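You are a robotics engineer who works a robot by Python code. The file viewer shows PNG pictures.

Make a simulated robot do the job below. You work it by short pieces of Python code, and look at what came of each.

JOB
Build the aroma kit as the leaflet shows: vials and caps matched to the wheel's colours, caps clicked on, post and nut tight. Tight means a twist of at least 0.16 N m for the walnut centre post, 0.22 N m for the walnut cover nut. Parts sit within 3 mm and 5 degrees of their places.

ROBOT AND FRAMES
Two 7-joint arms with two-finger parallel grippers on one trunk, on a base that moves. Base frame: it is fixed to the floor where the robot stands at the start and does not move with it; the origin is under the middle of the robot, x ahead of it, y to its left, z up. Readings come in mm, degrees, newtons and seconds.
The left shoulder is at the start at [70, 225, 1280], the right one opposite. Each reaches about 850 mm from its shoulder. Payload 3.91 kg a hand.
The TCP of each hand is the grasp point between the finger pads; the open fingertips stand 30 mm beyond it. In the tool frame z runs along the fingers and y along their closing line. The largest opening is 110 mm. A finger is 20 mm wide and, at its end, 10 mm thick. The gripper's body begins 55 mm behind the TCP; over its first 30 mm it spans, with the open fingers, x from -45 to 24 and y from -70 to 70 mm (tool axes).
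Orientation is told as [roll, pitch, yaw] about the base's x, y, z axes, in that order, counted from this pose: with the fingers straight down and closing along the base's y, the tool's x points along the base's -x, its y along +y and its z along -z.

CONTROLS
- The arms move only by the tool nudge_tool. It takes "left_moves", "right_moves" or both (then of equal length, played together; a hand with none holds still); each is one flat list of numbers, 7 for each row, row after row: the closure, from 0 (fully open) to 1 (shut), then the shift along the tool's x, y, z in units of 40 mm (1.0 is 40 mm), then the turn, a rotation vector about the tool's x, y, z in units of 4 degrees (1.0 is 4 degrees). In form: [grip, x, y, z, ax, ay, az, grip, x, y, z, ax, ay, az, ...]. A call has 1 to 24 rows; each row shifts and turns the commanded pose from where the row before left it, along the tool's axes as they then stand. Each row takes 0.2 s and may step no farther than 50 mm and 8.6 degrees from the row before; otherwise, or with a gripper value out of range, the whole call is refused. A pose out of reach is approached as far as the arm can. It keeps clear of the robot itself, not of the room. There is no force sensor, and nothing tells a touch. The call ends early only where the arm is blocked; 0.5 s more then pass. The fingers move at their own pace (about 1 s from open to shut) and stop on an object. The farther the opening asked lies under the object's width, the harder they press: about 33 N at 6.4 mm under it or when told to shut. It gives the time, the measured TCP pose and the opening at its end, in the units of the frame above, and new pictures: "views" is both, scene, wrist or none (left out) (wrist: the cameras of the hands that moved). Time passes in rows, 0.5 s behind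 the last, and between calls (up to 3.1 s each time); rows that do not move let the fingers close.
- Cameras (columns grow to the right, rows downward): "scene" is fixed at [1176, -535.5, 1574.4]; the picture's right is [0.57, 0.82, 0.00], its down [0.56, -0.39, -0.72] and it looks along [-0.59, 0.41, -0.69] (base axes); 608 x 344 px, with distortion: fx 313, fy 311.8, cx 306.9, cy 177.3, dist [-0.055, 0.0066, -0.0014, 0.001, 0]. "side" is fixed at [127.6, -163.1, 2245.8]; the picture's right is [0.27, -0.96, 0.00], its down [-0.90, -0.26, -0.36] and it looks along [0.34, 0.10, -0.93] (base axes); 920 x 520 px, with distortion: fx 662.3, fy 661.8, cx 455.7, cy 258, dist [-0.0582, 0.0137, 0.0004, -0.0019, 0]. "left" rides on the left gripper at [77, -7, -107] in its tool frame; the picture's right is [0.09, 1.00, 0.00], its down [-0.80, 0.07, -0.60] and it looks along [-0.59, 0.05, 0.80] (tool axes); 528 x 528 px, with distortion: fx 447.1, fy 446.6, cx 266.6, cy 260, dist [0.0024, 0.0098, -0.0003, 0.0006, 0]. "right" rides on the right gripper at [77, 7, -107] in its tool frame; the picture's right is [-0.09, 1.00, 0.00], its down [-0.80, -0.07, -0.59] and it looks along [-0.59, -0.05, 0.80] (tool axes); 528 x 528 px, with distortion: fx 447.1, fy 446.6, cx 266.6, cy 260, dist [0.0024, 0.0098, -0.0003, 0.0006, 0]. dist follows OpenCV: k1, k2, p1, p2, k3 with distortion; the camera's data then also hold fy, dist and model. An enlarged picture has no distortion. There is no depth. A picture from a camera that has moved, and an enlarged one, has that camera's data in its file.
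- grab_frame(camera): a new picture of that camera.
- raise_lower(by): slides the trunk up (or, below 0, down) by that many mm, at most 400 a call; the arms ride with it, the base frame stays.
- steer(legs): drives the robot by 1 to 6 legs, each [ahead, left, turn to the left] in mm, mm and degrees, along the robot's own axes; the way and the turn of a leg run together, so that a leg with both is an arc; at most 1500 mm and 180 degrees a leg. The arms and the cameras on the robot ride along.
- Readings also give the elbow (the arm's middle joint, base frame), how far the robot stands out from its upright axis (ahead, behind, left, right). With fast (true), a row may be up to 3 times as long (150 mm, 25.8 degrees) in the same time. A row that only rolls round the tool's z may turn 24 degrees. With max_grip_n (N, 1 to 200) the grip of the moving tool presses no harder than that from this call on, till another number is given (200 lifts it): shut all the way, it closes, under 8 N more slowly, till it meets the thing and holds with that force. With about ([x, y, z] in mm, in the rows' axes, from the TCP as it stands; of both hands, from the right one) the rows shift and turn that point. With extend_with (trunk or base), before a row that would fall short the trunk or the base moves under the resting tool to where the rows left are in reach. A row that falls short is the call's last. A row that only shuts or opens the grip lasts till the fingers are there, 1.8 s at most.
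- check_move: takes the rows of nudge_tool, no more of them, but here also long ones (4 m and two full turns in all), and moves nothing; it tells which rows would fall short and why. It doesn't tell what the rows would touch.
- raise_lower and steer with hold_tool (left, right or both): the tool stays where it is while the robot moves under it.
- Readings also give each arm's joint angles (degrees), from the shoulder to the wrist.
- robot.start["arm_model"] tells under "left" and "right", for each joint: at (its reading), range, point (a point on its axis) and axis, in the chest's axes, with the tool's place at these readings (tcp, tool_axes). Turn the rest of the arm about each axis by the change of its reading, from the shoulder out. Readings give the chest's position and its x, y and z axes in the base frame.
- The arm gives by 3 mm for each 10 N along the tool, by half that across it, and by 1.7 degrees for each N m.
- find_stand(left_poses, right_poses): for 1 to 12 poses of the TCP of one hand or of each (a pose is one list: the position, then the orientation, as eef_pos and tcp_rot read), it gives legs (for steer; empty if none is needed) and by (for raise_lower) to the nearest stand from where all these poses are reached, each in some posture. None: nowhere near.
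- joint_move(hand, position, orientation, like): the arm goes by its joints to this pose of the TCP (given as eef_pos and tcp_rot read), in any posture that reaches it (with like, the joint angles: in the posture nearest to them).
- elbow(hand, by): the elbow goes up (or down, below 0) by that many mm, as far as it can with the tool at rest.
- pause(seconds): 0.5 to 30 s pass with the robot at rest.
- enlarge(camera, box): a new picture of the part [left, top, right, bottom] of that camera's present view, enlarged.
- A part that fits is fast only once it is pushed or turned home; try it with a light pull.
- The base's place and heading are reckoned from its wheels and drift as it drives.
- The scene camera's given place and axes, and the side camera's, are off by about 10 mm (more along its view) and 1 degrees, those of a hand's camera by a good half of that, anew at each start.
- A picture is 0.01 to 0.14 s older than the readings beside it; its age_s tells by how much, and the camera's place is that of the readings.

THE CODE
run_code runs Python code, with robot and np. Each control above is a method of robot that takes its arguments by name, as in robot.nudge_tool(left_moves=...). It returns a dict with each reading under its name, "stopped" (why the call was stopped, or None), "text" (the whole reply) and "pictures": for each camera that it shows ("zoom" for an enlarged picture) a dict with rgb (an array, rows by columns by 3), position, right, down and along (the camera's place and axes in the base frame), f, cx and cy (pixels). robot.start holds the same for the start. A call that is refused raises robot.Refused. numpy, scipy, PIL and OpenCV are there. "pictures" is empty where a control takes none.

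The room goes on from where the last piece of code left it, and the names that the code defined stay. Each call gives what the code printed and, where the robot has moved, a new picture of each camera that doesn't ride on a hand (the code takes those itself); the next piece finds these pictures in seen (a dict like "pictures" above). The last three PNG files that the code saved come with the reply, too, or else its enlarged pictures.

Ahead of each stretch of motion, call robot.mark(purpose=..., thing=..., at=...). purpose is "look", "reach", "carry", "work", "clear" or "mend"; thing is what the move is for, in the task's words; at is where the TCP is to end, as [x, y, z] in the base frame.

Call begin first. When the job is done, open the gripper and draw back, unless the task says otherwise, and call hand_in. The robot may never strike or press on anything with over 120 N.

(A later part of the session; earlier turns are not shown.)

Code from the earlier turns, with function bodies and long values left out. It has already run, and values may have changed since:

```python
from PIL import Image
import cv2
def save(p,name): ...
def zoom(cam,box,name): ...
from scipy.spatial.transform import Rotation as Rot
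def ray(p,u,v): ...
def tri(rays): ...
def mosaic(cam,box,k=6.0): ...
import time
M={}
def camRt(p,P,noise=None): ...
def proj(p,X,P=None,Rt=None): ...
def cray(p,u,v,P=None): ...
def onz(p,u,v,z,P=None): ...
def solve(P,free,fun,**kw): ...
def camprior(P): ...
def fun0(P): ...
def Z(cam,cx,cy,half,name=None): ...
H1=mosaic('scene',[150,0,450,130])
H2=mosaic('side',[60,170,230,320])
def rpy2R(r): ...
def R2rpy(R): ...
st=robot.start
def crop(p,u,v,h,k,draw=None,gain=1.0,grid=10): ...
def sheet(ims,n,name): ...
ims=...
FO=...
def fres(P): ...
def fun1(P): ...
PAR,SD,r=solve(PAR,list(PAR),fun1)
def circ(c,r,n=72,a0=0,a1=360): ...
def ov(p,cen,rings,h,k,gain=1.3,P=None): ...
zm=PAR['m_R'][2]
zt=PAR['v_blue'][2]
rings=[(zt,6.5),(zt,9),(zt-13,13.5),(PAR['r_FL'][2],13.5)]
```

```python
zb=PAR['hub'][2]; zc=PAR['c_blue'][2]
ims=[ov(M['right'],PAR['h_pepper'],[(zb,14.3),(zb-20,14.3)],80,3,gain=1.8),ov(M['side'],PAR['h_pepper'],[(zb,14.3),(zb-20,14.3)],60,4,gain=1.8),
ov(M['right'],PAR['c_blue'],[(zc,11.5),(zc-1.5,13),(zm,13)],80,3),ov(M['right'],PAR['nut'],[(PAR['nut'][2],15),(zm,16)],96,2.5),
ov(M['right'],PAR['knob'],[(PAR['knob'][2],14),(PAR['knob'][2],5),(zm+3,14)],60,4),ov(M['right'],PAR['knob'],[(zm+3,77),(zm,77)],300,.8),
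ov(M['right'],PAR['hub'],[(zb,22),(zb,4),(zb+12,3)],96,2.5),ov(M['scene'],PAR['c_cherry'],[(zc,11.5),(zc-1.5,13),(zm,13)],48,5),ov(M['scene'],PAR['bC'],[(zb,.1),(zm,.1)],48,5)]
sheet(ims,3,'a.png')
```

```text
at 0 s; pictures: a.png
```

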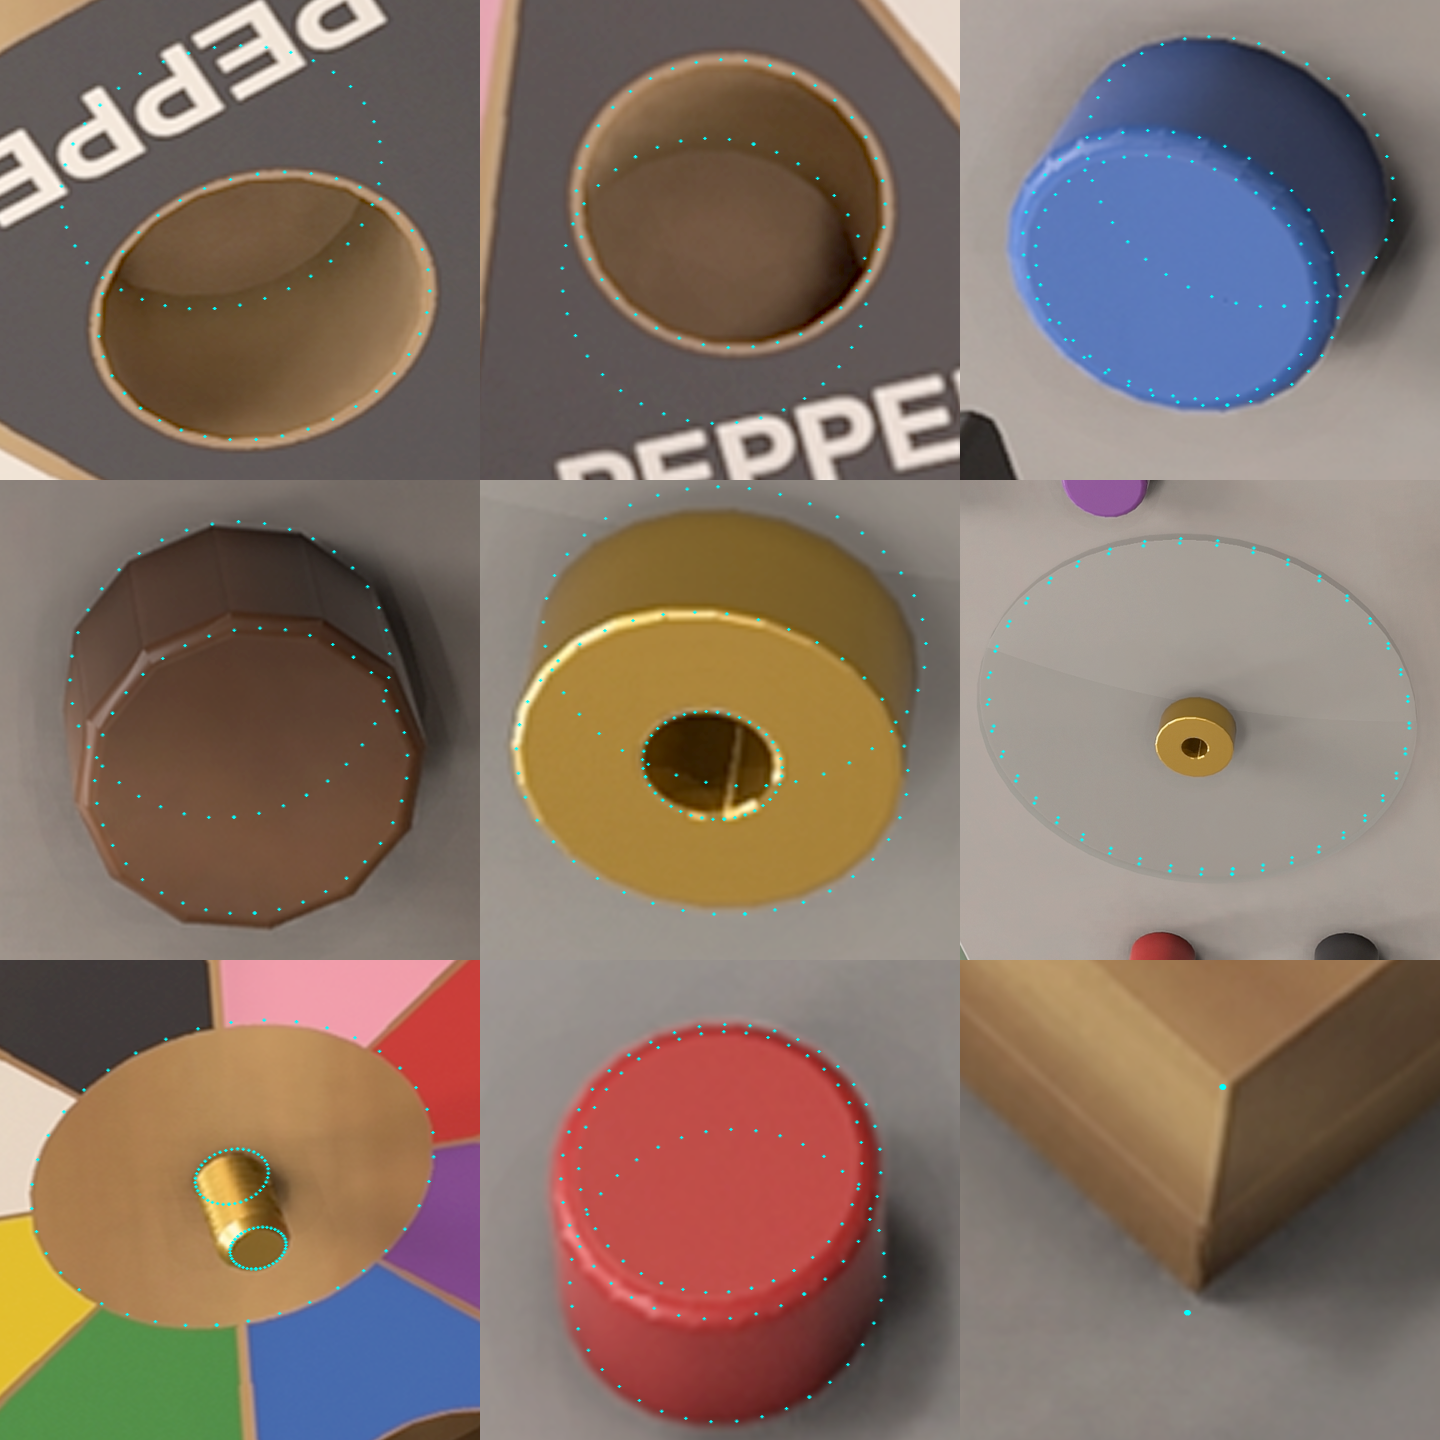

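```python
AM=robot.start['arm_model']
def rotm(ax,a):
    x,y,z=ax; c,s_=np.cos(a),np.sin(a); C=1-c
    return np.array([[c+x*x*C,x*y*C-z*s_,x*z*C+y*s_],[y*x*C+z*s_,c+y*y*C,y*z*C-x*s_],[z*x*C-y*s_,z*y*C+x*s_,c+z*z*C]])
AX={h:np.array(AM[h]['axis'])/np.linalg.norm(AM[h]['axis'],axis=1)[:,None] for h in AM}
def fk(h,q,full=False):
    m=AM[h]; R=np.eye(3); t=np.zeros(3); pts=[];axs=[]
    for i in range(7):
        p=np.array(m['point'][i]); pts.append(R@p+t); axs.append(R@AX[h][i])
        Ri=rotm(AX[h][i],np.radians(q[i]-m['at'][i])); t=R@(p-Ri@p)+t; R=R@Ri
    tcp=R@np.array(m['tcp'])+t; Rt=R@np.array(m['tool_axes']).T
    return (tcp,Rt,np.array(pts),np.array(axs)) if full else (tcp,Rt)
def ik(h,p,R,q0,iters=60,wn=0.15):
    lim=np.array(AM[h]['range']); q=np.array(q0,float); mid=lim.mean(1); hw=(lim[:,1]-lim[:,0])/2
    for it in range(iters):
        t,Rt,pts,axs=fk(h,q,True)
        e=np.r_[p-t,200*Rot.from_matrix(R@Rt.T).as_rotvec()]
        J=np.r_[np.cross(axs,t-pts).T,200*axs.T]
        Jp=J.T@np.linalg.inv(J@J.T+100*np.eye(6))
        u=(q-mid)/hw; g=-wn*u**5*(it<iters-10)
        dq=Jp@e+(np.eye(7)-np.linalg.pinv(J)@J)@g
        dq*=min(1,0.3/np.abs(dq).max()) if np.abs(dq).max()>0 else 1
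        q=np.clip(q+np.degrees(dq),lim[:,0],lim[:,1])
    return q,np.linalg.norm(e),np.min(np.minimum(q-lim[:,0],lim[:,1]-q))
def chest_of(x,y,hd,z):
    Rc=Rot.from_euler('z',hd,degrees=True).as_matrix(); return np.array([x,y,0])+Rc@np.array([8.6,2.8,z]),Rc
def Rdown(yaw): return rpy2R([0,0,yaw])
tg={'left':[(k,np.r_[PAR[k][:2],892]) for k in PAR if k.startswith('v_')]+[(k+'^',np.r_[PAR[k][:2],990]) for k in ('v_thyme','v_cherry','v_blue')]+[(k,np.r_[PAR[k][:2],904]) for k in ('h_thyme','h_lemon','h_blue')]+[('c_thyme',np.r_[PAR['c_thyme'][:2],864]),('post',np.r_[PAR['post'][:2],895]),('post^',np.r_[PAR['post'][:2],995])],
'right':[(k,np.r_[PAR[k][:2],864]) for k in ('c_blue','c_plum','c_lemon','c_vanilla','c_rose','nut')]+[('nut^',np.r_[PAR['nut'][:2],1000]),('blue^',np.r_[PAR['c_blue'][:2],960])]+[(k,np.r_[PAR[k][:2],930]) for k in ('h_blue','h_plum','h_rose')]}
def evalstand(x,y,hd,z,verbose=False):
    c,Rc=chest_of(x,y,hd,z); out=[]
    for h in tg:
        for k,p in tg[h]:
            yaw=-110 if h=='left' else 110
            q0=np.array(AM[h]['at']); q0[6]=0
            q,e,mg=ik(h,Rc.T@(p-c),Rc.T@Rdown(yaw),q0,40)
            out.append((mg if e<2 else -e,k))
            if verbose: print(h,k,q.round(0),round(e,1),round(mg,1),(c+Rc@fk(h,q,True)[2][3]).round(0))
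    return sorted(out)[:4]
for x,y,hd,z in [(280,-50,5,1280),(280,-50,5,1200),(300,-50,5,1200),(300,-50,5,1130),(280,-100,5,1200),(280,-80,-5,1200),(260,-80,-5,1150),(300,-100,0,1200)]:
    print((x,y,hd,z),[(round(a,1),k) for a,k in evalstand(x,y,hd,z)])
```

```text
(280, -50, 5, 1280) [(np.float64(-357.8), 'h_lemon'), (np.float64(-335.9), 'h_thyme'), (np.float64(-316.2), 'c_rose'), (np.float64(-290.4), 'h_blue')]
(280, -50, 5, 1200) [(np.float64(-316.1), 'h_lemon'), (np.float64(-293.9), 'h_thyme'), (np.float64(-264.8), 'c_rose'), (np.float64(-245.6), 'h_blue')]
(300, -50, 5, 1200) [(np.float64(-307.2), 'h_lemon'), (np.float64(-283.1), 'h_thyme'), (np.float64(-251.7), 'c_rose'), (np.float64(-234.4), 'h_blue')]
(300, -50, 5, 1130) [(np.float64(-282.6), 'h_lemon'), (np.float64(-258.9), 'h_thyme'), (np.float64(-231.1), 'blue^'), (np.float64(-220.1), 'c_rose')]
(280, -100, 5, 1200) [(np.float64(-313.4), 'c_rose'), (np.float64(-265.5), 'h_lemon'), (np.float64(-244.7), 'h_thyme'), (np.float64(-196.9), 'h_blue')]
(280, -80, -5, 1200) [(np.float64(-378.0), 'c_rose'), (np.float64(-237.0), 'h_plum'), (np.float64(-228.8), 'h_blue'), (np.float64(-205.4), 'h_lemon')]
(260, -80, -5, 1150) [(np.float64(-372.6), 'c_rose'), (np.float64(-231.9), 'h_plum'), (np.float64(-227.2), 'h_blue'), (np.float64(-198.2), 'c_vanilla')]
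(300, -100, 0, 1200) [(np.float64(-343.1), 'c_rose'), (np.float64(-217.0), 'h_lemon'), (np.float64(-210.5), 'h_plum'), (np.float64(-196.3), 'h_blue')]
at 0 s; pictures: none, as the robot has not moved
```

```python
for h in AM:
    t,Rt,pts,axs=fk(h,np.zeros(7),True); print(h,t,Rt,pts,axs,sep='\n')
rng=np.random.default_rng(0)
def ikall(h,p,R,n=20):
    lim=np.array(AM[h]['range']); out=[]
    for i in range(n):
        q,e,mg=ik(h,p,R,rng.uniform(lim[:,0],lim[:,1])*0.7+0.3*lim.mean(1),60)
        if e<2: out.append((mg,q))
    return sorted(out,key=lambda a:-a[0])
c,Rc=chest_of(280,-50,5,1280)
for k,p in tg['left'][::3]:
    o=ikall('left',Rc.T@(p-c),Rc.T@Rdown(-110),12); print(k,p,len(o)); 
    for mg,q in o[:3]: print('   ',round(mg),q.round(0),(c+Rc@fk('left',q,True)[2][3]).round(0))
print(robot.find_stand(left_poses=[list(map(float,p))+[0,0,-100] for k,p in tg['left'][::2]],right_poses=[list(map(float,p))+[0,0,100] for k,p in tg['right']]))
```

```text
left
[  68.53  224.63 -849.23]
[[-1. -0.  0.]
 [-0.  1.  0.]
 [-0.  0. -1.]]
[[  65.8   153.9     0.5 ]
 [  65.8   223.9     0.6 ]
 [  66.07  224.    -89.38]
 [  86.79  224.22 -299.28]
 [  67.62  224.43 -584.28]
 [  67.93  224.49 -659.23]
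 [  68.06  224.51 -714.23]]
[[ 0. -1. -0.]
 [ 1.  0.  0.]
 [-0. -0.  1.]
 [-0. -1. -0.]
 [ 1. -0.  0.]
 [-0. -1. -0.]
 [-0. -0.  1.]]
right
[  68.48 -225.4  -849.72]
[[-1. -0.  0.]
 [-0.  1.  0.]
 [-0.  0. -1.]]
[[  65.8  -156.1     0.3 ]
 [  65.82 -226.1     0.21]
 [  66.04 -225.99  -89.84]
 [  86.77 -225.76 -299.71]
 [  67.64 -225.51 -584.77]
 [  67.85 -225.45 -659.72]
 [  68.07 -225.47 -714.72]]
[[ 0. -1. -0.]
 [-1. -0. -0.]
 [ 0.  0. -1.]
 [ 0. -1. -0.]
 [-1. -0. -0.]
 [ 0. -1. -0.]
 [ 0.  0. -1.]]
v_blue [516.2  384.95 892.  ] 10
    21 [ 63.  99. -94. 123. -62. -13.  -4.] [ 282.  478. 1292.]
    21 [ 54.  99. -86. 123. -60. -12.  -4.] [ 286.  479. 1299.]
    20 [ 49.  99. -82. 124. -59. -12.  -4.] [ 288.  479. 1302.]
v_pepper [595.61 391.95 892.  ] 6
    24 [-42. 112.   3. 113. -47.   1.   7.] [ 401.  466. 1353.]
    16 [ 66.  86. -90. 110. -68. -10.  -2.] [ 347.  482. 1264.]
    11 [ 19.  84. -40. 110. -73. -12.  -4.] [ 338.  480. 1242.]
v_thyme [533.64 190.36 892.  ] 8
    10 [  70.   64. -101.  134.  -74.  -26.   42.] [ 448.  455. 1228.]
    8 [ 66.  65. -96. 134. -76. -27.  42.] [ 443.  456. 1219.]
    7 [ 63.  65. -94. 134. -77. -27.  41.] [ 440.  456. 1215.]
v_cherry^ [528.   255.27 990.  ] 0
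h_lemon [ 749.78 -148.21  904.  ] 6
    5 [  82.  -18. -105.   53.  -76.    1.   47.] [ 619.   96. 1238.]
    5 [  83.  -18. -106.   53.  -75.    3.   48.] [ 620.   96. 1242.]
    5 [  85.  -18. -109.   54.  -73.    6.   49.] [ 620.   94. 1249.]
post [547.08 124.73 895.  ] 3
    12 [  83.   45. -113.  132.  -72.  -22.   59.] [ 540.  399. 1244.]
    12 [  82.   45. -112.  132.  -72.  -22.   59.] [ 539.  399. 1243.]
    11 [  80.   45. -110.  131.  -73.  -23.   59.] [ 536.  401. 1237.]
{'stopped': None, 'text': 'legs: [[375.0, -150.0, 0.0], [0.0, 0.0, 15.0]]\nby: 100.0', 'legs': [[375.0, -150.0, 0.0], [0.0, 0.0, 15.0]], 'by': 100.0, 'pictures': {}}
at 0 s; pictures: scene, side
```

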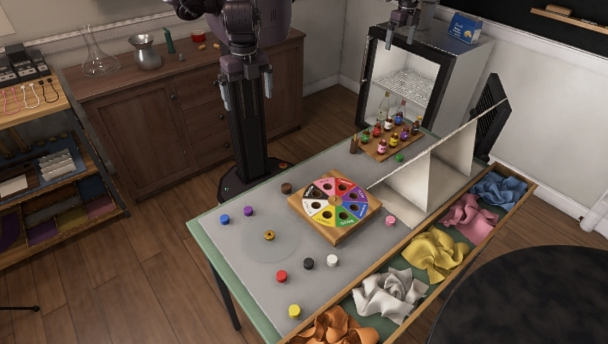

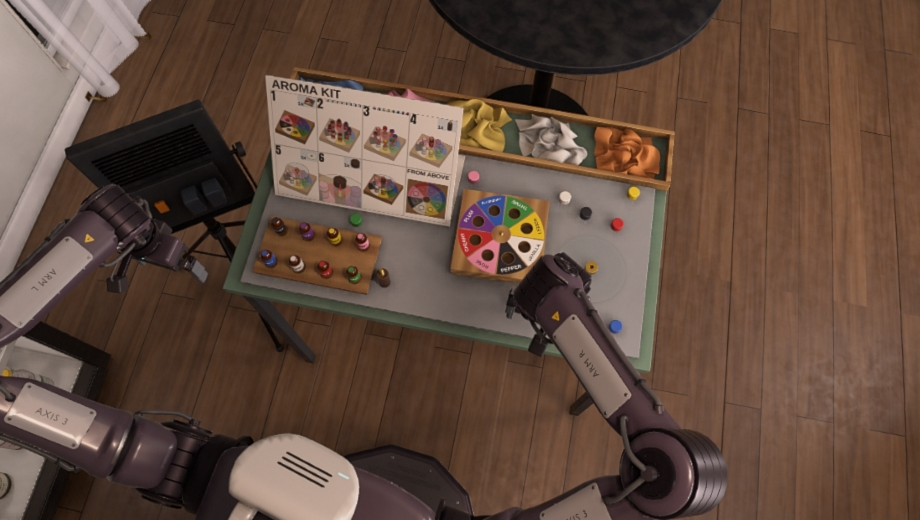

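```python
def Rv(ax,a):
    return Rot.from_rotvec(np.outer(a,ax)).as_matrix()
lim=np.array(AM['left']['range'])
G=np.full((45,60,30),-1.0); GQ=np.zeros((45,60,30,6))
t0=time.time()
for rep in range(8):
    N=500000
    q=rng.uniform(lim[:4,0],lim[:4,1],(N,4)); a=np.radians(q)
    R3=Rv([0,-1,0],a[:,0])@Rv([1,0,0],a[:,1])@Rv([0,0,1],a[:,2])
    E=np.array([65.8,224,0])+R3@np.array([20.,0,-300]); R4=R3@Rv([0,-1,0],a[:,3])
    W5=E+R4@np.array([-20.,0,-285])
    d=-R4[:,2,:]  # down in forearm frame ; tool z = Rx(q5)R-y(q6)(0,0,-1) = (sin q6, cos q6 sin q5, -cos q6 cos q5)
    for br in (0,1):
        q6=np.arcsin(d[:,0].clip(-1,1)); 
        if br: q6=np.where(q6>0,np.pi-q6,-np.pi-q6)
        q5=np.arctan2(d[:,1]/np.cos(q6),-d[:,2]/np.cos(q6))
        W6=W5+np.einsum('nij,nj->ni',R4,np.stack([0*q5,75*np.sin(q5),-75*np.cos(q5)],1))
        tcp=W6-[0,0,190]
        qq=np.c_[q,np.degrees(q5),np.degrees(q6)]
        mg=np.minimum(qq-lim[:6,0],lim[:6,1]-qq).min(1)
        ok=(mg>0)&(E[:,1]>100)
        ix=np.floor((tcp-[0,-500,-700])/20).astype(int); ok&=((ix>=0)&(ix<G.shape)).all(1)
        ix,mg,qq=ix[ok],mg[ok],qq[ok]; o=np.argsort(mg); ix,mg,qq=ix[o],mg[o],qq[o]
        b=mg>G[ix[:,0],ix[:,1],ix[:,2]]; ix,mg,qq=ix[b],mg[b],qq[b]
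        G[ix[:,0],ix[:,1],ix[:,2]]=mg; GQ[ix[:,0],ix[:,1],ix[:,2]]=qq
print(time.time()-t0)
import matplotlib; matplotlib.use('Agg'); import matplotlib.pyplot as plt
fig,axs=plt.subplots(2,3,figsize=(16,9))
for ax,zz in zip(axs.ravel(),[-570,-510,-450,-390,-330,-270]):
    im=ax.imshow(G[:,:,(zz+700)//20],origin='lower',extent=[-500,700,0,900],vmin=-1,vmax=40,cmap='nipy_spectral'); ax.invert_xaxis(); ax.set_title(str(zz)); ax.grid(alpha=.3)
plt.colorbar(im); plt.tight_layout(); plt.savefig('a.png',dpi=90)
```

```text
8.035530805587769
Traceback (most recent call last):
  File "code18", line 27, in <module>
    import matplotlib; matplotlib.use('Agg'); import matplotlib.pyplot as plt
    ^^^^^^^^^^^^^^^^^
ModuleNotFoundError: No module named 'matplotlib'
at 0 s; pictures: none, as the robot has not moved
```

```python
from scipy.ndimage import maximum_filter, median_filter, map_coordinates
Gs=median_filter(G,3)
ims=[]
for zz in [-570,-510,-450,-390,-330,-270]:
    g=Gs[::-1,::-1,(zz+700)//20]
    im=cv2.applyColorMap((g.clip(0,40)*6.3).astype('uint8'),cv2.COLORMAP_TURBO)[...,::-1].copy(); im[g<0]=0
    im=cv2.resize(im,None,fx=9,fy=9,interpolation=0)
    for x in range(0,900,100): cv2.line(im,(0,int((900-x)*.45)),(540,int((900-x)*.45)),(128,128,128)); cv2.putText(im,str(x),(0,int((900-x)*.45)-2),0,.4,(255,255,255))
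    for y in range(-400,700,100): cv2.line(im,(int((700-y)*.45),0),(int((700-y)*.45),405),(128,128,128)); cv2.putText(im,str(y),(int((700-y)*.45),12),0,.4,(255,255,255))
    cv2.putText(im,'z %d'%zz,(400,60),0,.7,(255,255,255)); ims.append(im)
sheet(ims,3,'a.png')
def gm(h,p,x,y,hd,z):
    c,Rc=chest_of(x,y,hd,z); v=Rc.T@(p-c)
    if h=='right': v=v*[1,-1,1]
    return map_coordinates(Gs,((v-[0,-500,-700])/20-.5)[:,None],order=1,cval=-1)[0]
res=[]
for x in range(180,361,20):
  for y in range(-200,101,20):
    for hd in (-15,-5,5,15):
      for z in (1280,1320,1360,1400,1440):
        m=sorted([(gm(h,p,x,y,hd,z),k) for h in tg for k,p in tg[h]])
        res.append((round(m[0][0],1),x,y,hd,z,m[0][1],m[1][1]))
res.sort(reverse=True)
for r_ in res[:15]: print(r_)
for x in range(180,361,20): print([r_ for r_ in res if r_[1]==x][0])
```

```text
(np.float64(14.8), 360, -140, 15, 1440, 'h_lemon', 'blue^')
(np.float64(12.8), 340, -140, 15, 1440, 'h_lemon', 'c_rose')
(np.float64(12.7), 360, -80, 5, 1440, 'post^', 'v_thyme^')
(np.float64(12.6), 360, -60, 5, 1440, 'v_thyme^', 'h_lemon')
(np.float64(12.3), 360, -120, 15, 1440, 'h_lemon', 'h_thyme')
(np.float64(11.7), 360, -160, 15, 1440, 'c_rose', 'blue^')
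(np.float64(11.0), 320, -160, 15, 1400, 'c_rose', 'h_lemon')
(np.float64(10.7), 320, -140, 15, 1400, 'h_lemon', 'h_thyme')
(np.float64(10.6), 340, -60, 5, 1440, 'h_lemon', 'v_thyme^')
(np.float64(10.6), 340, -160, 15, 1400, 'blue^', 'nut^')
(np.float64(10.5), 340, -140, 15, 1400, 'blue^', 'nut^')
(np.float64(10.2), 340, -80, 5, 1440, 'c_rose', 'h_lemon')
(np.float64(10.1), 340, -120, 15, 1440, 'h_lemon', 'h_thyme')
(np.float64(10.0), 320, -80, 5, 1400, 'v_thyme^', 'post^')
(np.float64(9.7), 340, 0, -5, 1440, 'c_rose', 'v_cherry^')
(np.float64(-1.0), 180, 100, 15, 1440, 'c_lemon', 'h_blue')
(np.float64(-0.1), 200, -80, 5, 1280, 'c_rose', 'h_lemon')
(np.float64(3.2), 220, -80, 5, 1280, 'h_lemon', 'c_rose')
(np.float64(6.6), 240, -80, 5, 1280, 'h_lemon', 'v_thyme^')
(np.float64(7.7), 260, -160, 15, 1320, 'h_lemon', 'blue^')
(np.float64(9.5), 280, -160, 15, 1360, 'h_lemon', 'c_rose')
(np.float64(9.0), 300, -140, 15, 1400, 'h_lemon', 'h_thyme')
(np.float64(11.0), 320, -160, 15, 1400, 'c_rose', 'h_lemon')
(np.float64(12.8), 340, -140, 15, 1440, 'h_lemon', 'c_rose')
(np.float64(14.8), 360, -140, 15, 1440, 'h_lemon', 'blue^')
at 0 s; pictures: a.png
```

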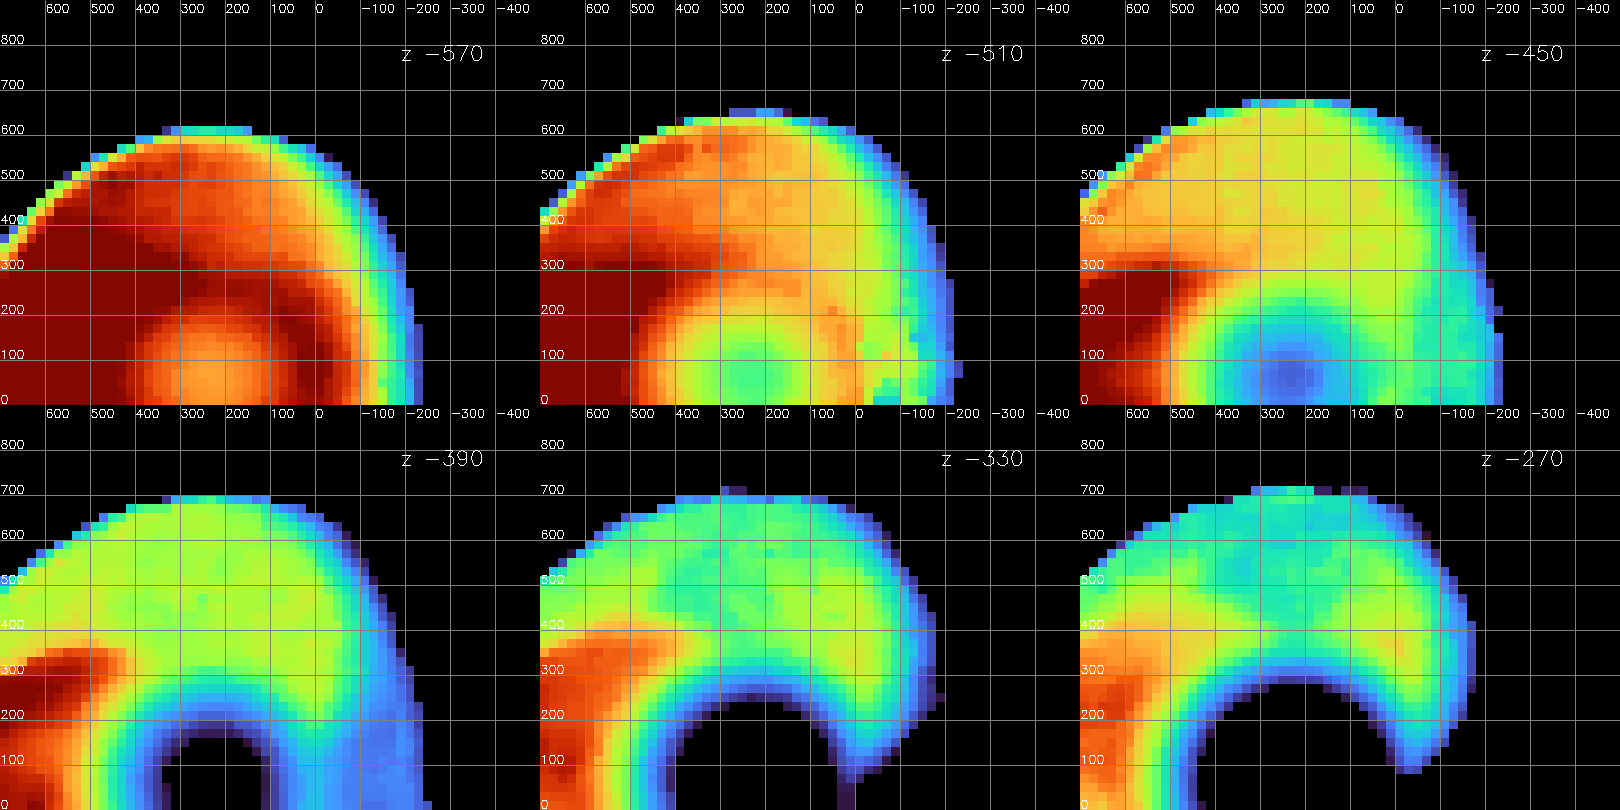

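```python
def rows_from(p,R,poses,grip=0.0):
    out=[]
    for ps in poses:
        p2,R2=ps[0],ps[1]; g=ps[2] if len(ps)>2 else grip
        d=R.T@(np.array(p2)-p)/40; w=np.degrees(Rot.from_matrix(R.T@R2).as_rotvec())/4
        out+= [float(g)]+[float(x) for x in d]+[float(x) for x in w]; p,R=np.array(p2,float),R2
    return out
def emu(stand,p,R):
    c,Rc=chest_of(*stand); c0,Rc0=chest_of(-3.2,-.7,-.2,1279.3)
    return c0+Rc0@Rc.T@(np.array(p)-c),Rc0@Rc.T@R
def chk(h,stand,pl):
    poses=[emu(stand,p,Rdown(y) if np.isscalar(y) else y) for p,y in pl]
    r=robot.check_move(**{h+'_moves':rows_from(np.array(st[h+'_eef_pos']),rpy2R(st[h+'_tcp_rot']),poses)})
    return r
def xy(k,z): return np.r_[PAR[k][:2],z]
stand=(290,-85,5,1380)
r=chk('left',stand,[(xy('v_blue',1000),-40),(xy('v_blue',892),-40),(xy('v_blue',990),-40),(xy('h_blue',990),-60),(xy('h_blue',904),-60),(xy('h_blue',990),-60),(xy('v_thyme',990),-60),(xy('v_thyme',892),-60),(xy('v_thyme',990),-60),(xy('h_lemon',990),-120),(xy('h_lemon',904),-120)])
print(r['text']); print(r.keys())
```

```text
every row is in reach
dict_keys(['stopped', 'text', 'every row is in reach', 'pictures'])
at 0 s; pictures: scene, side
```

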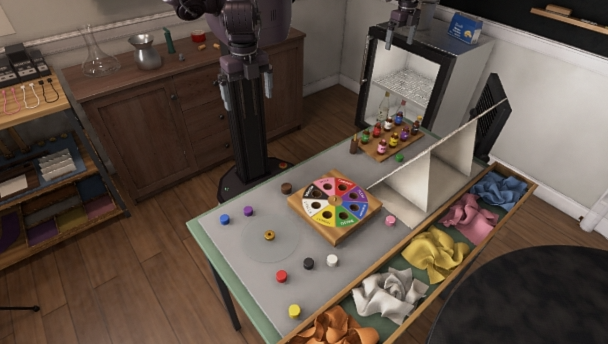

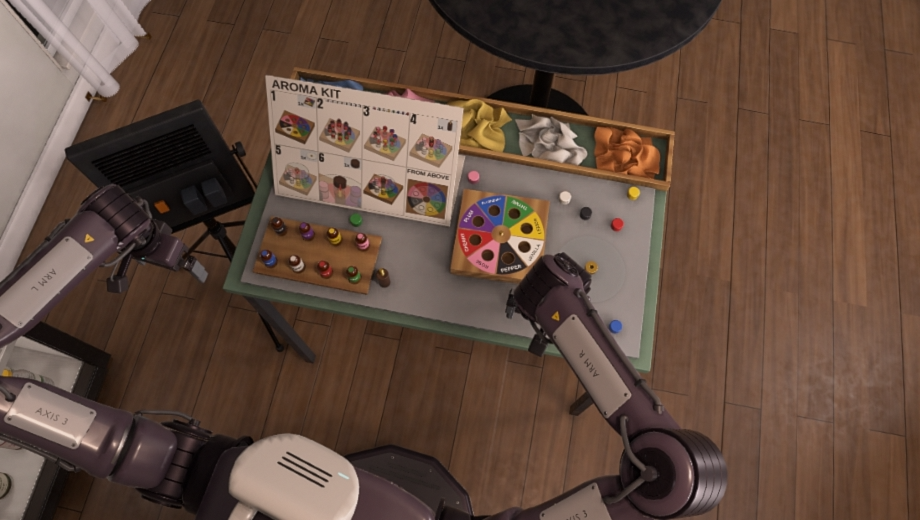

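```python
def Rtilt(yaw,tilt):  # lean hand towards camera side (tool +x)
    return Rdown(yaw)@Rot.from_euler('y',-tilt,degrees=True).as_matrix()
print(Rtilt(95,20)[:,2])
for stand in [(290,-85,5,1380),(270,-85,5,1350),(310,-85,5,1400)]:
    print(stand)
    print(chk('right',stand,[(xy('c_lemon',1000),40),(xy('c_lemon',864),40),(xy('c_lemon',960),40),(xy('h_lemon',960),40),(xy('h_lemon',925),40),(xy('c_blue',960),100),(xy('c_blue',864),100),(xy('c_blue',960),100),(xy('h_blue',960),110),(xy('h_blue',925),110),(xy('c_rose',960),Rtilt(95,22)),(xy('c_rose',862),Rtilt(95,22)),(xy('c_rose',960),Rtilt(95,22)),(xy('h_rose',960),Rtilt(95,22)),(xy('h_rose',925),Rtilt(95,22)),(xy('nut',960),100),(xy('nut',864),100),(xy('nut',1000),100),(xy('hub',1000),170),(xy('hub',970),280)])['text'])
    print(chk('left',stand,[(xy('v_pepper',1000),-60),(xy('v_pepper',892),-60),(xy('v_pepper',990),-60),(xy('h_thyme',990),-85),(xy('h_thyme',904),-85),(xy('h_thyme',990),-85),(xy('v_vanilla',990),-35),(xy('v_vanilla',892),-35),(xy('v_vanilla',990),-35),(xy('h_vanilla',990),-35),(xy('h_vanilla',904),-35),(xy('post',995),-35),(xy('post',892),-35),(xy('post',995),-35),(xy('hub',995),-20),(xy('hub',930),-20),(xy('hub',930),-160),(xy('hub',930),-300)])['text'])
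```

```text
[-0.03  0.34 -0.94]
(290, -85, 5, 1380)
right hand would fall short: row 1, 2, 3, 4, 5, 6, 7, 9, 10, 11, 12, 13, 14, 15, 16, 17, 18, 19, 20 (row 1: joint 1, 2 at its end (1 is at the shoulder); short by 75.0 mm and 9.0 degrees; another posture of the arm reaches the last pose; with extend_with the robot looks for a place from which the rows are in reach)
left hand would fall short: row 2, 4, 5, 6, 7, 10, 11, 12, 13, 14, 15, 16, 17, 18 (row 2: joint 1 at its end (1 is at the shoulder); short by 9.0 mm and 0.0 degrees; the last pose is in reach with the trunk moved by -50.0 mm; with extend_with the robot looks for a place from which the rows are in reach)
(270, -85, 5, 1350)
right hand would fall short: row 1, 2, 3, 4, 5, 6, 7, 9, 10, 11, 12, 13, 14, 15, 16, 17, 18, 19, 20 (row 1: joint 1, 2 at its end (1 is at the shoulder); short by 75.0 mm and 9.0 degrees; another posture of the arm reaches the last pose; with extend_with the robot looks for a place from which the rows are in reach)
left hand would fall short: row 4, 5, 6, 7, 10, 11, 12, 13, 14, 15, 16, 17, 18 (row 4: joint 1, 2 at its end (1 is at the shoulder); short by 269.0 mm and 12.0 degrees; the last pose is in reach with the trunk moved by -50.0 mm; with extend_with the robot looks for a place from which the rows are in reach)
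(310, -85, 5, 1400)
right hand would fall short: row 1, 2, 3, 4, 5, 6, 7, 8, 9, 10, 11, 12, 13, 14, 15, 16, 17, 18, 19, 20 (row 1: joint 1, 2 at its end (1 is at the shoulder); short by 71.0 mm and 8.0 degrees; another posture of the arm reaches the last pose; with extend_with the robot looks for a place from which the rows are in reach)
left hand would fall short: row 2, 4, 5, 6, 7, 8, 10, 11, 12, 13, 14, 15, 16, 17, 18 (row 2: joint 1 at its end (1 is at the shoulder); short by 22.0 mm and 0.0 degrees; another posture of the arm reaches the last pose; with extend_with the robot looks for a place from which the rows are in reach)
at 0 s; pictures: scene, side
```

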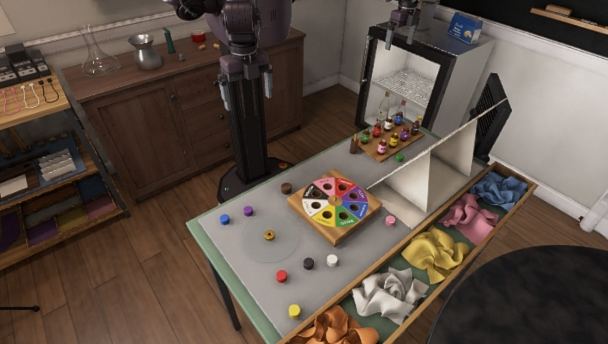

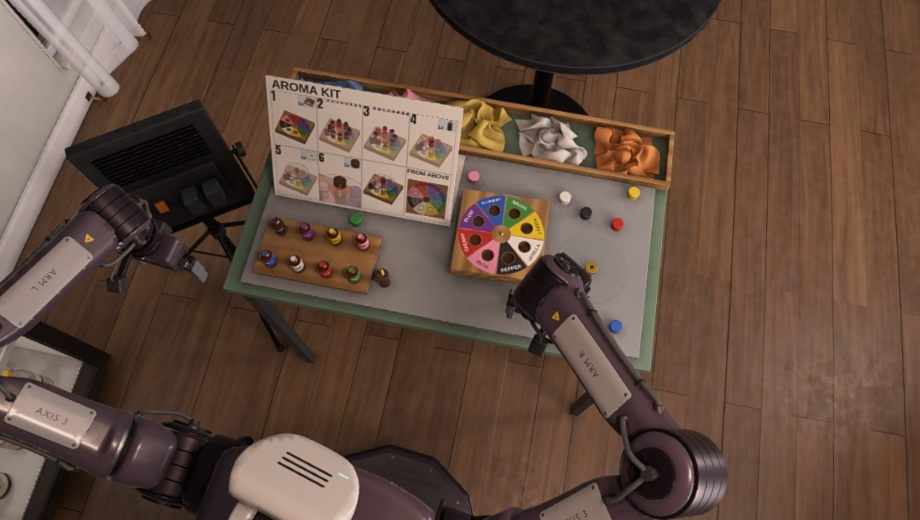

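```python
G=np.full((45,60,30),-1.0); GQ=np.zeros((45,60,30,6))
lim2=lim.copy(); lim2[1,1]=90; lim2[2,1]=30
for rep in range(12):
    N=500000
    q=rng.uniform(lim2[:4,0],lim2[:4,1],(N,4)); a=np.radians(q)
    R3=Rv([0,-1,0],a[:,0])@Rv([1,0,0],a[:,1])@Rv([0,0,1],a[:,2])
    E=np.array([65.8,224,0])+R3@np.array([20.,0,-300]); R4=R3@Rv([0,-1,0],a[:,3])
    W5=E+R4@np.array([-20.,0,-285])
    d=-R4[:,2,:]
    for br in (0,1):
        q6=np.arcsin(d[:,0].clip(-1,1)); 
        if br: q6=np.where(q6>0,np.pi-q6,-np.pi-q6)
        q5=np.arctan2(d[:,1]/np.cos(q6),-d[:,2]/np.cos(q6))
        W6=W5+np.einsum('nij,nj->ni',R4,np.stack([0*q5,75*np.sin(q5),-75*np.cos(q5)],1))
        tcp=W6-[0,0,190]
        qq=np.c_[q,np.degrees(q5),np.degrees(q6)]
        mg=np.minimum(qq-lim2[:6,0],lim2[:6,1]-qq).min(1)
        ok=(mg>0)&(E[:,1]>100)
        ix=np.floor((tcp-[0,-500,-700])/20).astype(int); ok&=((ix>=0)&(ix<G.shape)).all(1)
        ix,mg,qq=ix[ok],mg[ok],qq[ok]; o=np.argsort(mg); ix,mg,qq=ix[o],mg[o],qq[o]
        b=mg>G[ix[:,0],ix[:,1],ix[:,2]]; ix,mg,qq=ix[b],mg[b],qq[b]
        G[ix[:,0],ix[:,1],ix[:,2]]=mg; GQ[ix[:,0],ix[:,1],ix[:,2]]=qq
Gs=median_filter(G,3)
res=[]
for x in range(220,361,20):
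  for y in range(-200,101,20):
    for hd in (-5,0,5,10,15):
      for z in (1280,1320,1360,1400,1440):
        m=sorted([(gm(h,p,x,y,hd,z),k) for h in tg for k,p in tg[h]])
        res.append((round(float(m[0][0]),1),x,y,hd,z,m[0][1],m[1][1]))
res.sort(reverse=True)
for x in range(220,361,20): print([r_ for r_ in res if r_[1]==x][:2])
def showq(stand):
    c,Rc=chest_of(*stand)
    for h in tg:
        for k,p in tg[h]:
            v=Rc.T@(p-c); v=v*[1,-1,1] if h=='right' else v
            ix=tuple(np.floor((v-[0,-500,-700])/20).astype(int)); print(h,k,v.round(0),round(G[ix]),GQ[ix].round(0))
showq((310,-90,5,1400))
# trunk outline
for nm,(u,v) in dict(chest_bottom_front=(690,305),chest_bottom_left=(840,262)).items():
    o,d=cray(H1,u,v); print(nm,[(o+d*(x-o[0])/d[0]).round(0) for x in (100,150,200)])
```

```text
[(3.6, 220, -160, 15, 1280, 'h_lemon', 'h_thyme'), (3.0, 220, -180, 15, 1280, 'c_rose', 'h_lemon')]
[(5.8, 240, -160, 15, 1320, 'h_lemon', 'h_thyme'), (5.2, 240, -180, 15, 1280, 'blue^', 'v_blue^')]
[(6.6, 260, -160, 15, 1320, 'blue^', 'v_blue^'), (6.4, 260, -160, 15, 1360, 'c_rose', 'h_lemon')]
[(8.5, 280, -160, 15, 1360, 'v_blue^', 'h_lemon'), (7.5, 280, -140, 15, 1360, 'h_lemon', 'v_blue^')]
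[(10.0, 300, -160, 15, 1400, 'c_rose', 'v_blue^'), (9.6, 300, -140, 15, 1400, 'h_lemon', 'v_blue^')]
[(11.5, 320, -140, 15, 1440, 'h_lemon', 'c_rose'), (11.4, 320, -140, 15, 1400, 'h_lemon', 'v_blue^')]
[(13.5, 340, -140, 15, 1440, 'h_lemon', 'c_rose'), (10.8, 340, -120, 15, 1440, 'h_lemon', 'blue^')]
[(13.1, 360, -160, 15, 1440, 'c_rose', 'v_blue^'), (12.6, 360, -140, 15, 1440, 'blue^', 'v_blue^')]
left v_blue [ 238.  452. -508.] 20 [-45.  70.   6. 101. -51. -21.]
left v_cherry [ 239.  322. -508.] 27 [-33.  61.  -8. 113. -57. -39.]
left v_lemon [ 318.  323. -508.] 24 [  6.  66. -43. 105. -59. -32.]
left v_pepper [ 318.  452. -508.] 23 [-12.  67. -16.  89. -61. -22.]
left v_plum [ 318.  388. -508.] 22 [ -5.  68. -28.  99. -60. -27.]
left v_rose [ 319.  257. -508.] 32 [  61.   58. -109.  107.  -52.  -26.]
left v_thyme [ 239.  257. -508.] 26 [  2.  63. -52. 118. -56. -46.]
left v_vanilla [ 239.  387. -508.] 27 [-38.  61.   2. 108. -57. -33.]
left v_thyme^ [ 239.  257. -410.] 11 [ 45.  77. -84. 133. -67. -32.]
left v_cherry^ [ 239.  322. -410.] 14 [-46.  75.  13. 130. -69. -29.]
left v_blue^ [ 238.  452. -410.] 3 [ -25.    8.   27.  120.   61. -110.]
left h_thyme [ 455.  -65. -496.] 17 [  69.   -6. -106.   58.  -67.  -10.]
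left h_lemon [ 424.  -99. -496.] 14 [  67.   -8. -103.   58.  -70.  -14.]
left h_blue [ 454.  -19. -496.] 25 [  78.    2. -118.   71.  -59.   -3.]
left c_thyme [ 378.  290. -536.] 33 [  67.   57. -112.   97.  -49.  -17.]
left post [ 246.  190. -505.] 30 [  50.   54. -103.  114.  -54.  -38.]
left post^ [ 246.  190. -405.] 14 [  70.   55. -108.  130.  -70.  -31.]
right c_blue [ 243.  328. -536.] 27 [-20.  61. -21. 109. -57. -39.]
right c_plum [ 258.  258. -536.] 29 [  1.  61. -49. 113. -55. -44.]
right c_lemon [ 575.  333. -536.] 34 [ 37.  18.  -4.  36. -46. -67.]
right c_vanilla [ 531.  175. -536.] 31 [ 28.   9. -14.  53. -53. -72.]
right c_rose [ 541.  -45. -536.] 8 [ 46. -15. -32.  23. -34. -66.]
right nut [ 254.  116. -536.] 35 [-21.  19. -27. 109. -35. -80.]
right nut^ [ 254.  116. -400.] 18 [  82.   30. -119.  126.  -66.  -25.]
right blue^ [ 243.  328. -440.] 20 [-31.  -1.  10. 124.  49. -95.]
right h_blue [ 454.   19. -470.] 26 [  80.    7. -120.   76.  -58.   -2.]
right h_plum [ 420.  -12. -470.] 25 [  80.    3. -120.   80.  -59.   -5.]
right h_rose [ 343.   24. -470.] 25 [  83.   11. -122.   97.  -57.  -11.]
chest_bottom_front [array([ 100.,    6., 1089.]), array([ 150.,  -19., 1111.]), array([ 200.,  -43., 1133.])]
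chest_bottom_left [array([ 100.,  116., 1095.]), array([ 150.,   86., 1116.]), array([ 200.,   56., 1138.])]
at 0 s; pictures: none, as the robot has not moved
```

```python
def chk2(h,stand,pl):
    sg=1 if h=='left' else -1
    pre=[emu((290,-85,5,1380),p,Rdown(y)) for p,y in [(xy('v_blue',1000),-40),(xy('v_blue',990),-40),(xy('h_blue',990),-60)]]
    if h=='right':
        Mi=np.diag([1,-1,1.]); pre=[(np.array([380,-453,1126.]),Rdown(20))]+[(Mi@p,Mi@R@Mi) for p,R in pre]
    poses=pre+[emu(stand,p,Rdown(y) if np.isscalar(y) else y) for p,y in pl]
    r=robot.check_move(**{h+'_moves':rows_from(np.array(st[h+'_eef_pos']),rpy2R(st[h+'_tcp_rot']),poses)})
    return r['text'],len(pre)
for stand in [(330,-140,15,1420),(320,-90,5,1420)]:
    print(stand)
    print(chk2('right',stand,[(xy('c_lemon',864),40),(xy('h_lemon',960),40),(xy('h_lemon',925),40),(xy('c_blue',960),100),(xy('c_blue',864),100),(xy('h_blue',960),110),(xy('c_rose',862),Rtilt(95,22)),(xy('h_rose',925),Rtilt(95,22)),(xy('nut',864),100),(xy('nut',1000),100),(xy('hub',1000),170),(xy('hub',970),280)]))
    print(chk2('left',stand,[(xy('v_blue',990),-60),(xy('v_blue',892),-60),(xy('v_blue',990),-60),(xy('h_thyme',990),-85),(xy('h_thyme',904),-85),(xy('h_thyme',990),-85),(xy('v_vanilla',990),-35),(xy('v_vanilla',892),-35),(xy('v_vanilla',990),-35),(xy('h_vanilla',990),-35),(xy('h_vanilla',904),-35),(xy('hub',930),-20),(xy('hub',930),-160),(xy('hub',930),-300)]))
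showq((330,-140,15,1420))
```

```text
(330, -140, 15, 1420)
('every row is in reach', 4)
('every row is in reach', 3)
(320, -90, 5, 1420)
('every row is in reach', 4)
('every row is in reach', 3)
left v_blue [ 307.  456. -528.] 25 [ -8.  64. -21.  86. -59. -24.]
left v_cherry [ 285.  328. -528.] 25 [  1.  65. -40. 105. -58. -34.]
left v_lemon [ 364.  314. -528.] 33 [  61.   57. -107.   93.  -49.  -18.]
left v_pepper [ 386.  442. -528.] 26 [  69.   64. -116.   78.  -44.   -1.]
left v_plum [ 375.  379. -528.] 29 [  68.   61. -116.   89.  -44.  -10.]
left v_rose [ 353.  250. -528.] 31 [  58.   53. -103.  100.  -53.  -25.]
left v_thyme [ 274.  264. -528.] 29 [  59.   61. -114.  109.  -44.  -29.]
left v_vanilla [ 296.  392. -528.] 25 [-11.  63. -23.  98. -59. -31.]
left v_thyme^ [ 274.  264. -430.] 18 [  80.   72. -121.  126.  -56.  -25.]
left v_cherry^ [ 285.  328. -430.] 15 [ -25.   -2.   15.  123.   27. -100.]
left v_blue^ [ 307.  456. -430.] 14 [-31.  76.   8. 104. -69. -18.]
left h_thyme [ 431.  -91. -516.] 16 [  66.   -7. -106.   57.  -66.  -13.]
left h_lemon [ 395. -119. -516.] 14 [  61.   -9. -101.   59.  -70.  -21.]
left h_blue [ 437.  -46. -516.] 19 [  71.   -4. -112.   62.  -63.   -7.]
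left c_thyme [ 416.  272. -556.] 35 [  63.   48. -109.   86.  -49.  -15.]
left post [ 270.  197. -525.] 34 [  51.   53. -105.  110.  -50.  -37.]
left post^ [ 270.  197. -425.] 18 [  77.   52. -117.  126.  -62.  -28.]
right c_blue [ 177.  313. -556.] 29 [-37.  60. -19. 113. -39. -43.]
right c_plum [ 203.  247. -556.] 34 [-24.  47. -23. 110. -50. -54.]
right c_lemon [ 502.  375. -556.] 33 [  69.   41. -114.   56.  -49.    6.]
right c_vanilla [ 486.  213. -556.] 32 [ 16.   9.  -4.  66. -48. -77.]
right c_rose [ 534.   -2. -556.] 17 [ 42.  -6. -40.  33. -49. -61.]
right nut [ 224.  106. -556.] 38 [-15.  28. -36. 106. -46. -72.]
right nut^ [ 224.  106. -420.] 15 [  80.   31. -119.  129.  -68.  -28.]
right blue^ [ 177.  313. -460.] 13 [-53.  54.  13. 130. -66. -45.]
right h_blue [ 437.   46. -490.] 26 [  79.   12. -119.   80.  -58.   -5.]
right h_plum [ 409.    9. -490.] 27 [  78.    7. -120.   79.  -57.   -6.]
right h_rose [ 327.   32. -490.] 25 [  77.   15. -120.   99.  -59.  -17.]
at 0 s; pictures: scene, side
```

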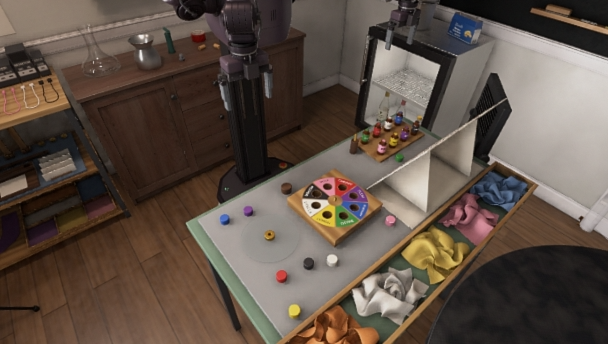

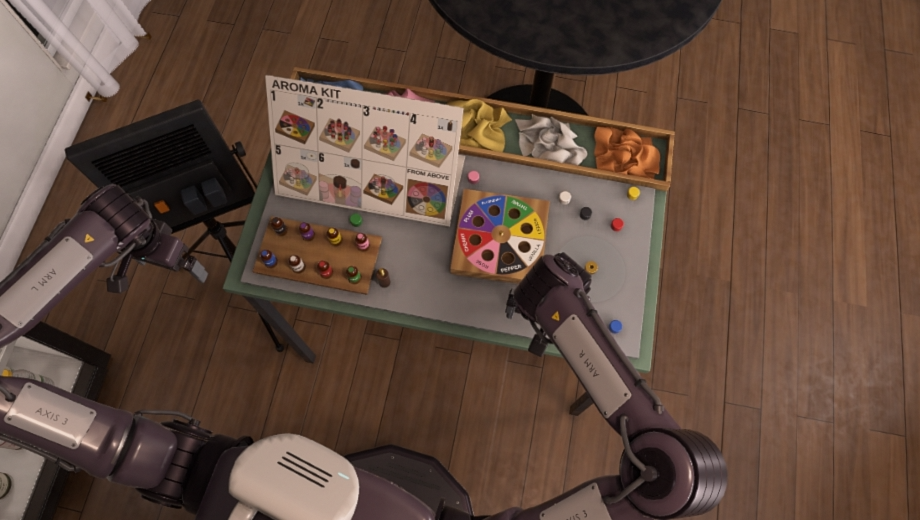

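```python
LOG=[]
def show(r):
    print({k:v for k,v in r.items() if k not in('pictures','text')})
robot.mark(purpose='reach',thing='vials in the rack (stand at the table)',at=[623,399,1267])
r=robot.raise_lower(by=140); LOG.append(r); show(r)
r=robot.steer(legs=[[321,-130,10]]); LOG.append(r); show(r)
last=r
```

```text
{'stopped': None, 't': 2.3, 'left_eef_pos': [379.6, 453.7, 1265.9], 'left_tcp_rot': [-0.2, 0.1, 0.0], 'left_width': 110.1, 'left_joint angles': [0.6, 127.8, -7.7, 112.0, -67.7, 32.1, 115.7], 'left_elbow': [88.9, 465.5, 1600.8], 'right_eef_pos': [470.5, -223.4, 1277.6], 'right_tcp_rot': [-0.2, 0.2, -0.1], 'right_width': 109.9, 'right_joint angles': [-33.2, 146.3, 36.5, 109.0, -61.4, 37.2, 152.8], 'right_elbow': [223.6, -381.8, 1626.2], 'trunk travel left (down, up)': [-915.0, 25.0], 'robot x, y, heading': [-3.2, -0.7, -0.2], 'stands out': [522.0, 265.0, 540.0, 458.0], 'chest position': [4.0, 1.6, 1420.7], 'chest axes': [[1.0, 0.0, -0.0034], [0.0, 1.0, -0.001], [0.0034, 0.001, 1.0]]}
{'stopped': None, 't': 5.1, 'left_eef_pos': [618.7, 414.2, 1267.8], 'left_tcp_rot': [-0.1, -0.1, 10.3], 'left_width': 110.1, 'left_joint angles': [0.9, 127.8, -7.8, 112.1, -67.8, 32.2, 115.6], 'left_elbow': [330.3, 374.3, 1600.7], 'right_eef_pos': [829.7, -235.3, 1279.1], 'right_tcp_rot': [-0.1, 0.0, 10.4], 'right_width': 109.9, 'right_joint angles': [-33.1, 146.3, 36.6, 109.1, -61.5, 37.2, 152.8], 'right_elbow': [618.2, -431.2, 1625.0], 'trunk travel left (down, up)': [-915.0, 25.0], 'robot x, y, heading': [328.3, -98.0, 10.2], 'stands out': [519.0, 265.0, 540.0, 458.0], 'chest position': [332.2, -96.7, 1420.3], 'chest axes': [[0.9839, 0.179, -0.0015], [-0.179, 0.9839, -0.0014], [0.0013, 0.0016, 1.0]]}
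at 5 s; pictures: scene, side
```

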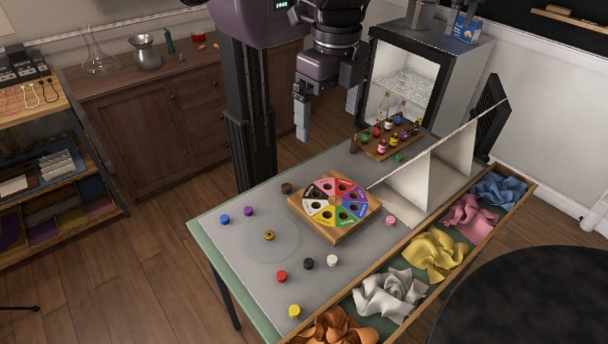

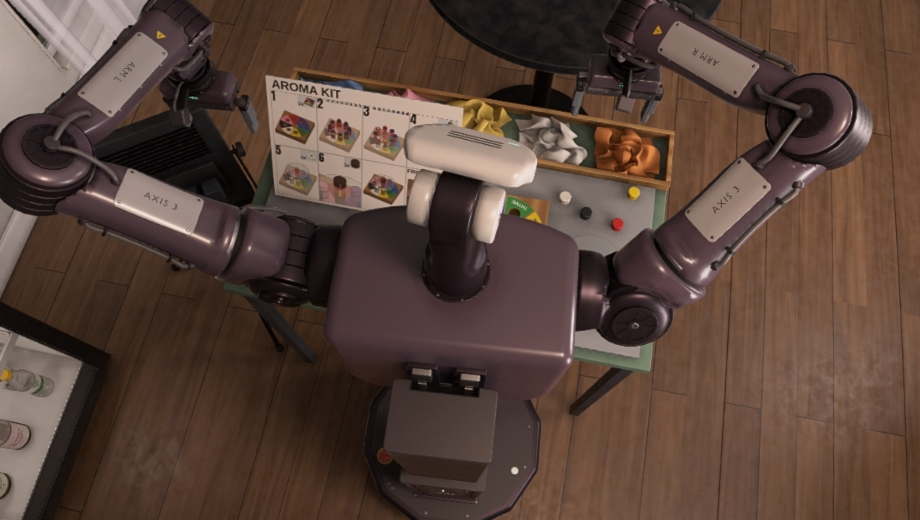

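```python
def tool_of(r,h): return np.array(r[h+'_eef_pos'],float),rpy2R(r[h+'_tcp_rot'])
def mount_from(r,h,p):
    t,Rt=tool_of(r,h); Rc,oc=camRt(p,{'cam_'+h:np.zeros(6)}); return Rt.T@(oc-t),Rt.T@Rc
MS={'left':[],'right':[]}
for h in MS: MS[h].append(mount_from(st,h,M[h]))
g=robot.grab_frame(camera='left'); print(g.keys()); L1=g['pictures']['left']; L1['cam']='left'
R1=robot.grab_frame(camera='right')['pictures']['right']; R1['cam']='right'
for h,p in(('left',L1),('right',R1)):
    MS[h].append(mount_from(last,h,p))
    for t,R in MS[h]: print(h,t,np.degrees(Rot.from_matrix(R@MS[h][0][1].T).as_rotvec()))
sheet([np.asarray(L1['rgb']),np.asarray(R1['rgb'])],2,'a.png')
```

```text
dict_keys(['stopped', 'text', 'taken', 'pictures'])
left [  78.29   -7.58 -107.84] [0. 0. 0.]
left [  76.86   -5.8  -107.72] [ 0.19  0.06 -0.01]
right [  78.      7.18 -106.08] [0. 0. 0.]
right [  77.91    7.4  -105.81] [0.12 0.11 0.28]
at 5 s; pictures: a.png
```

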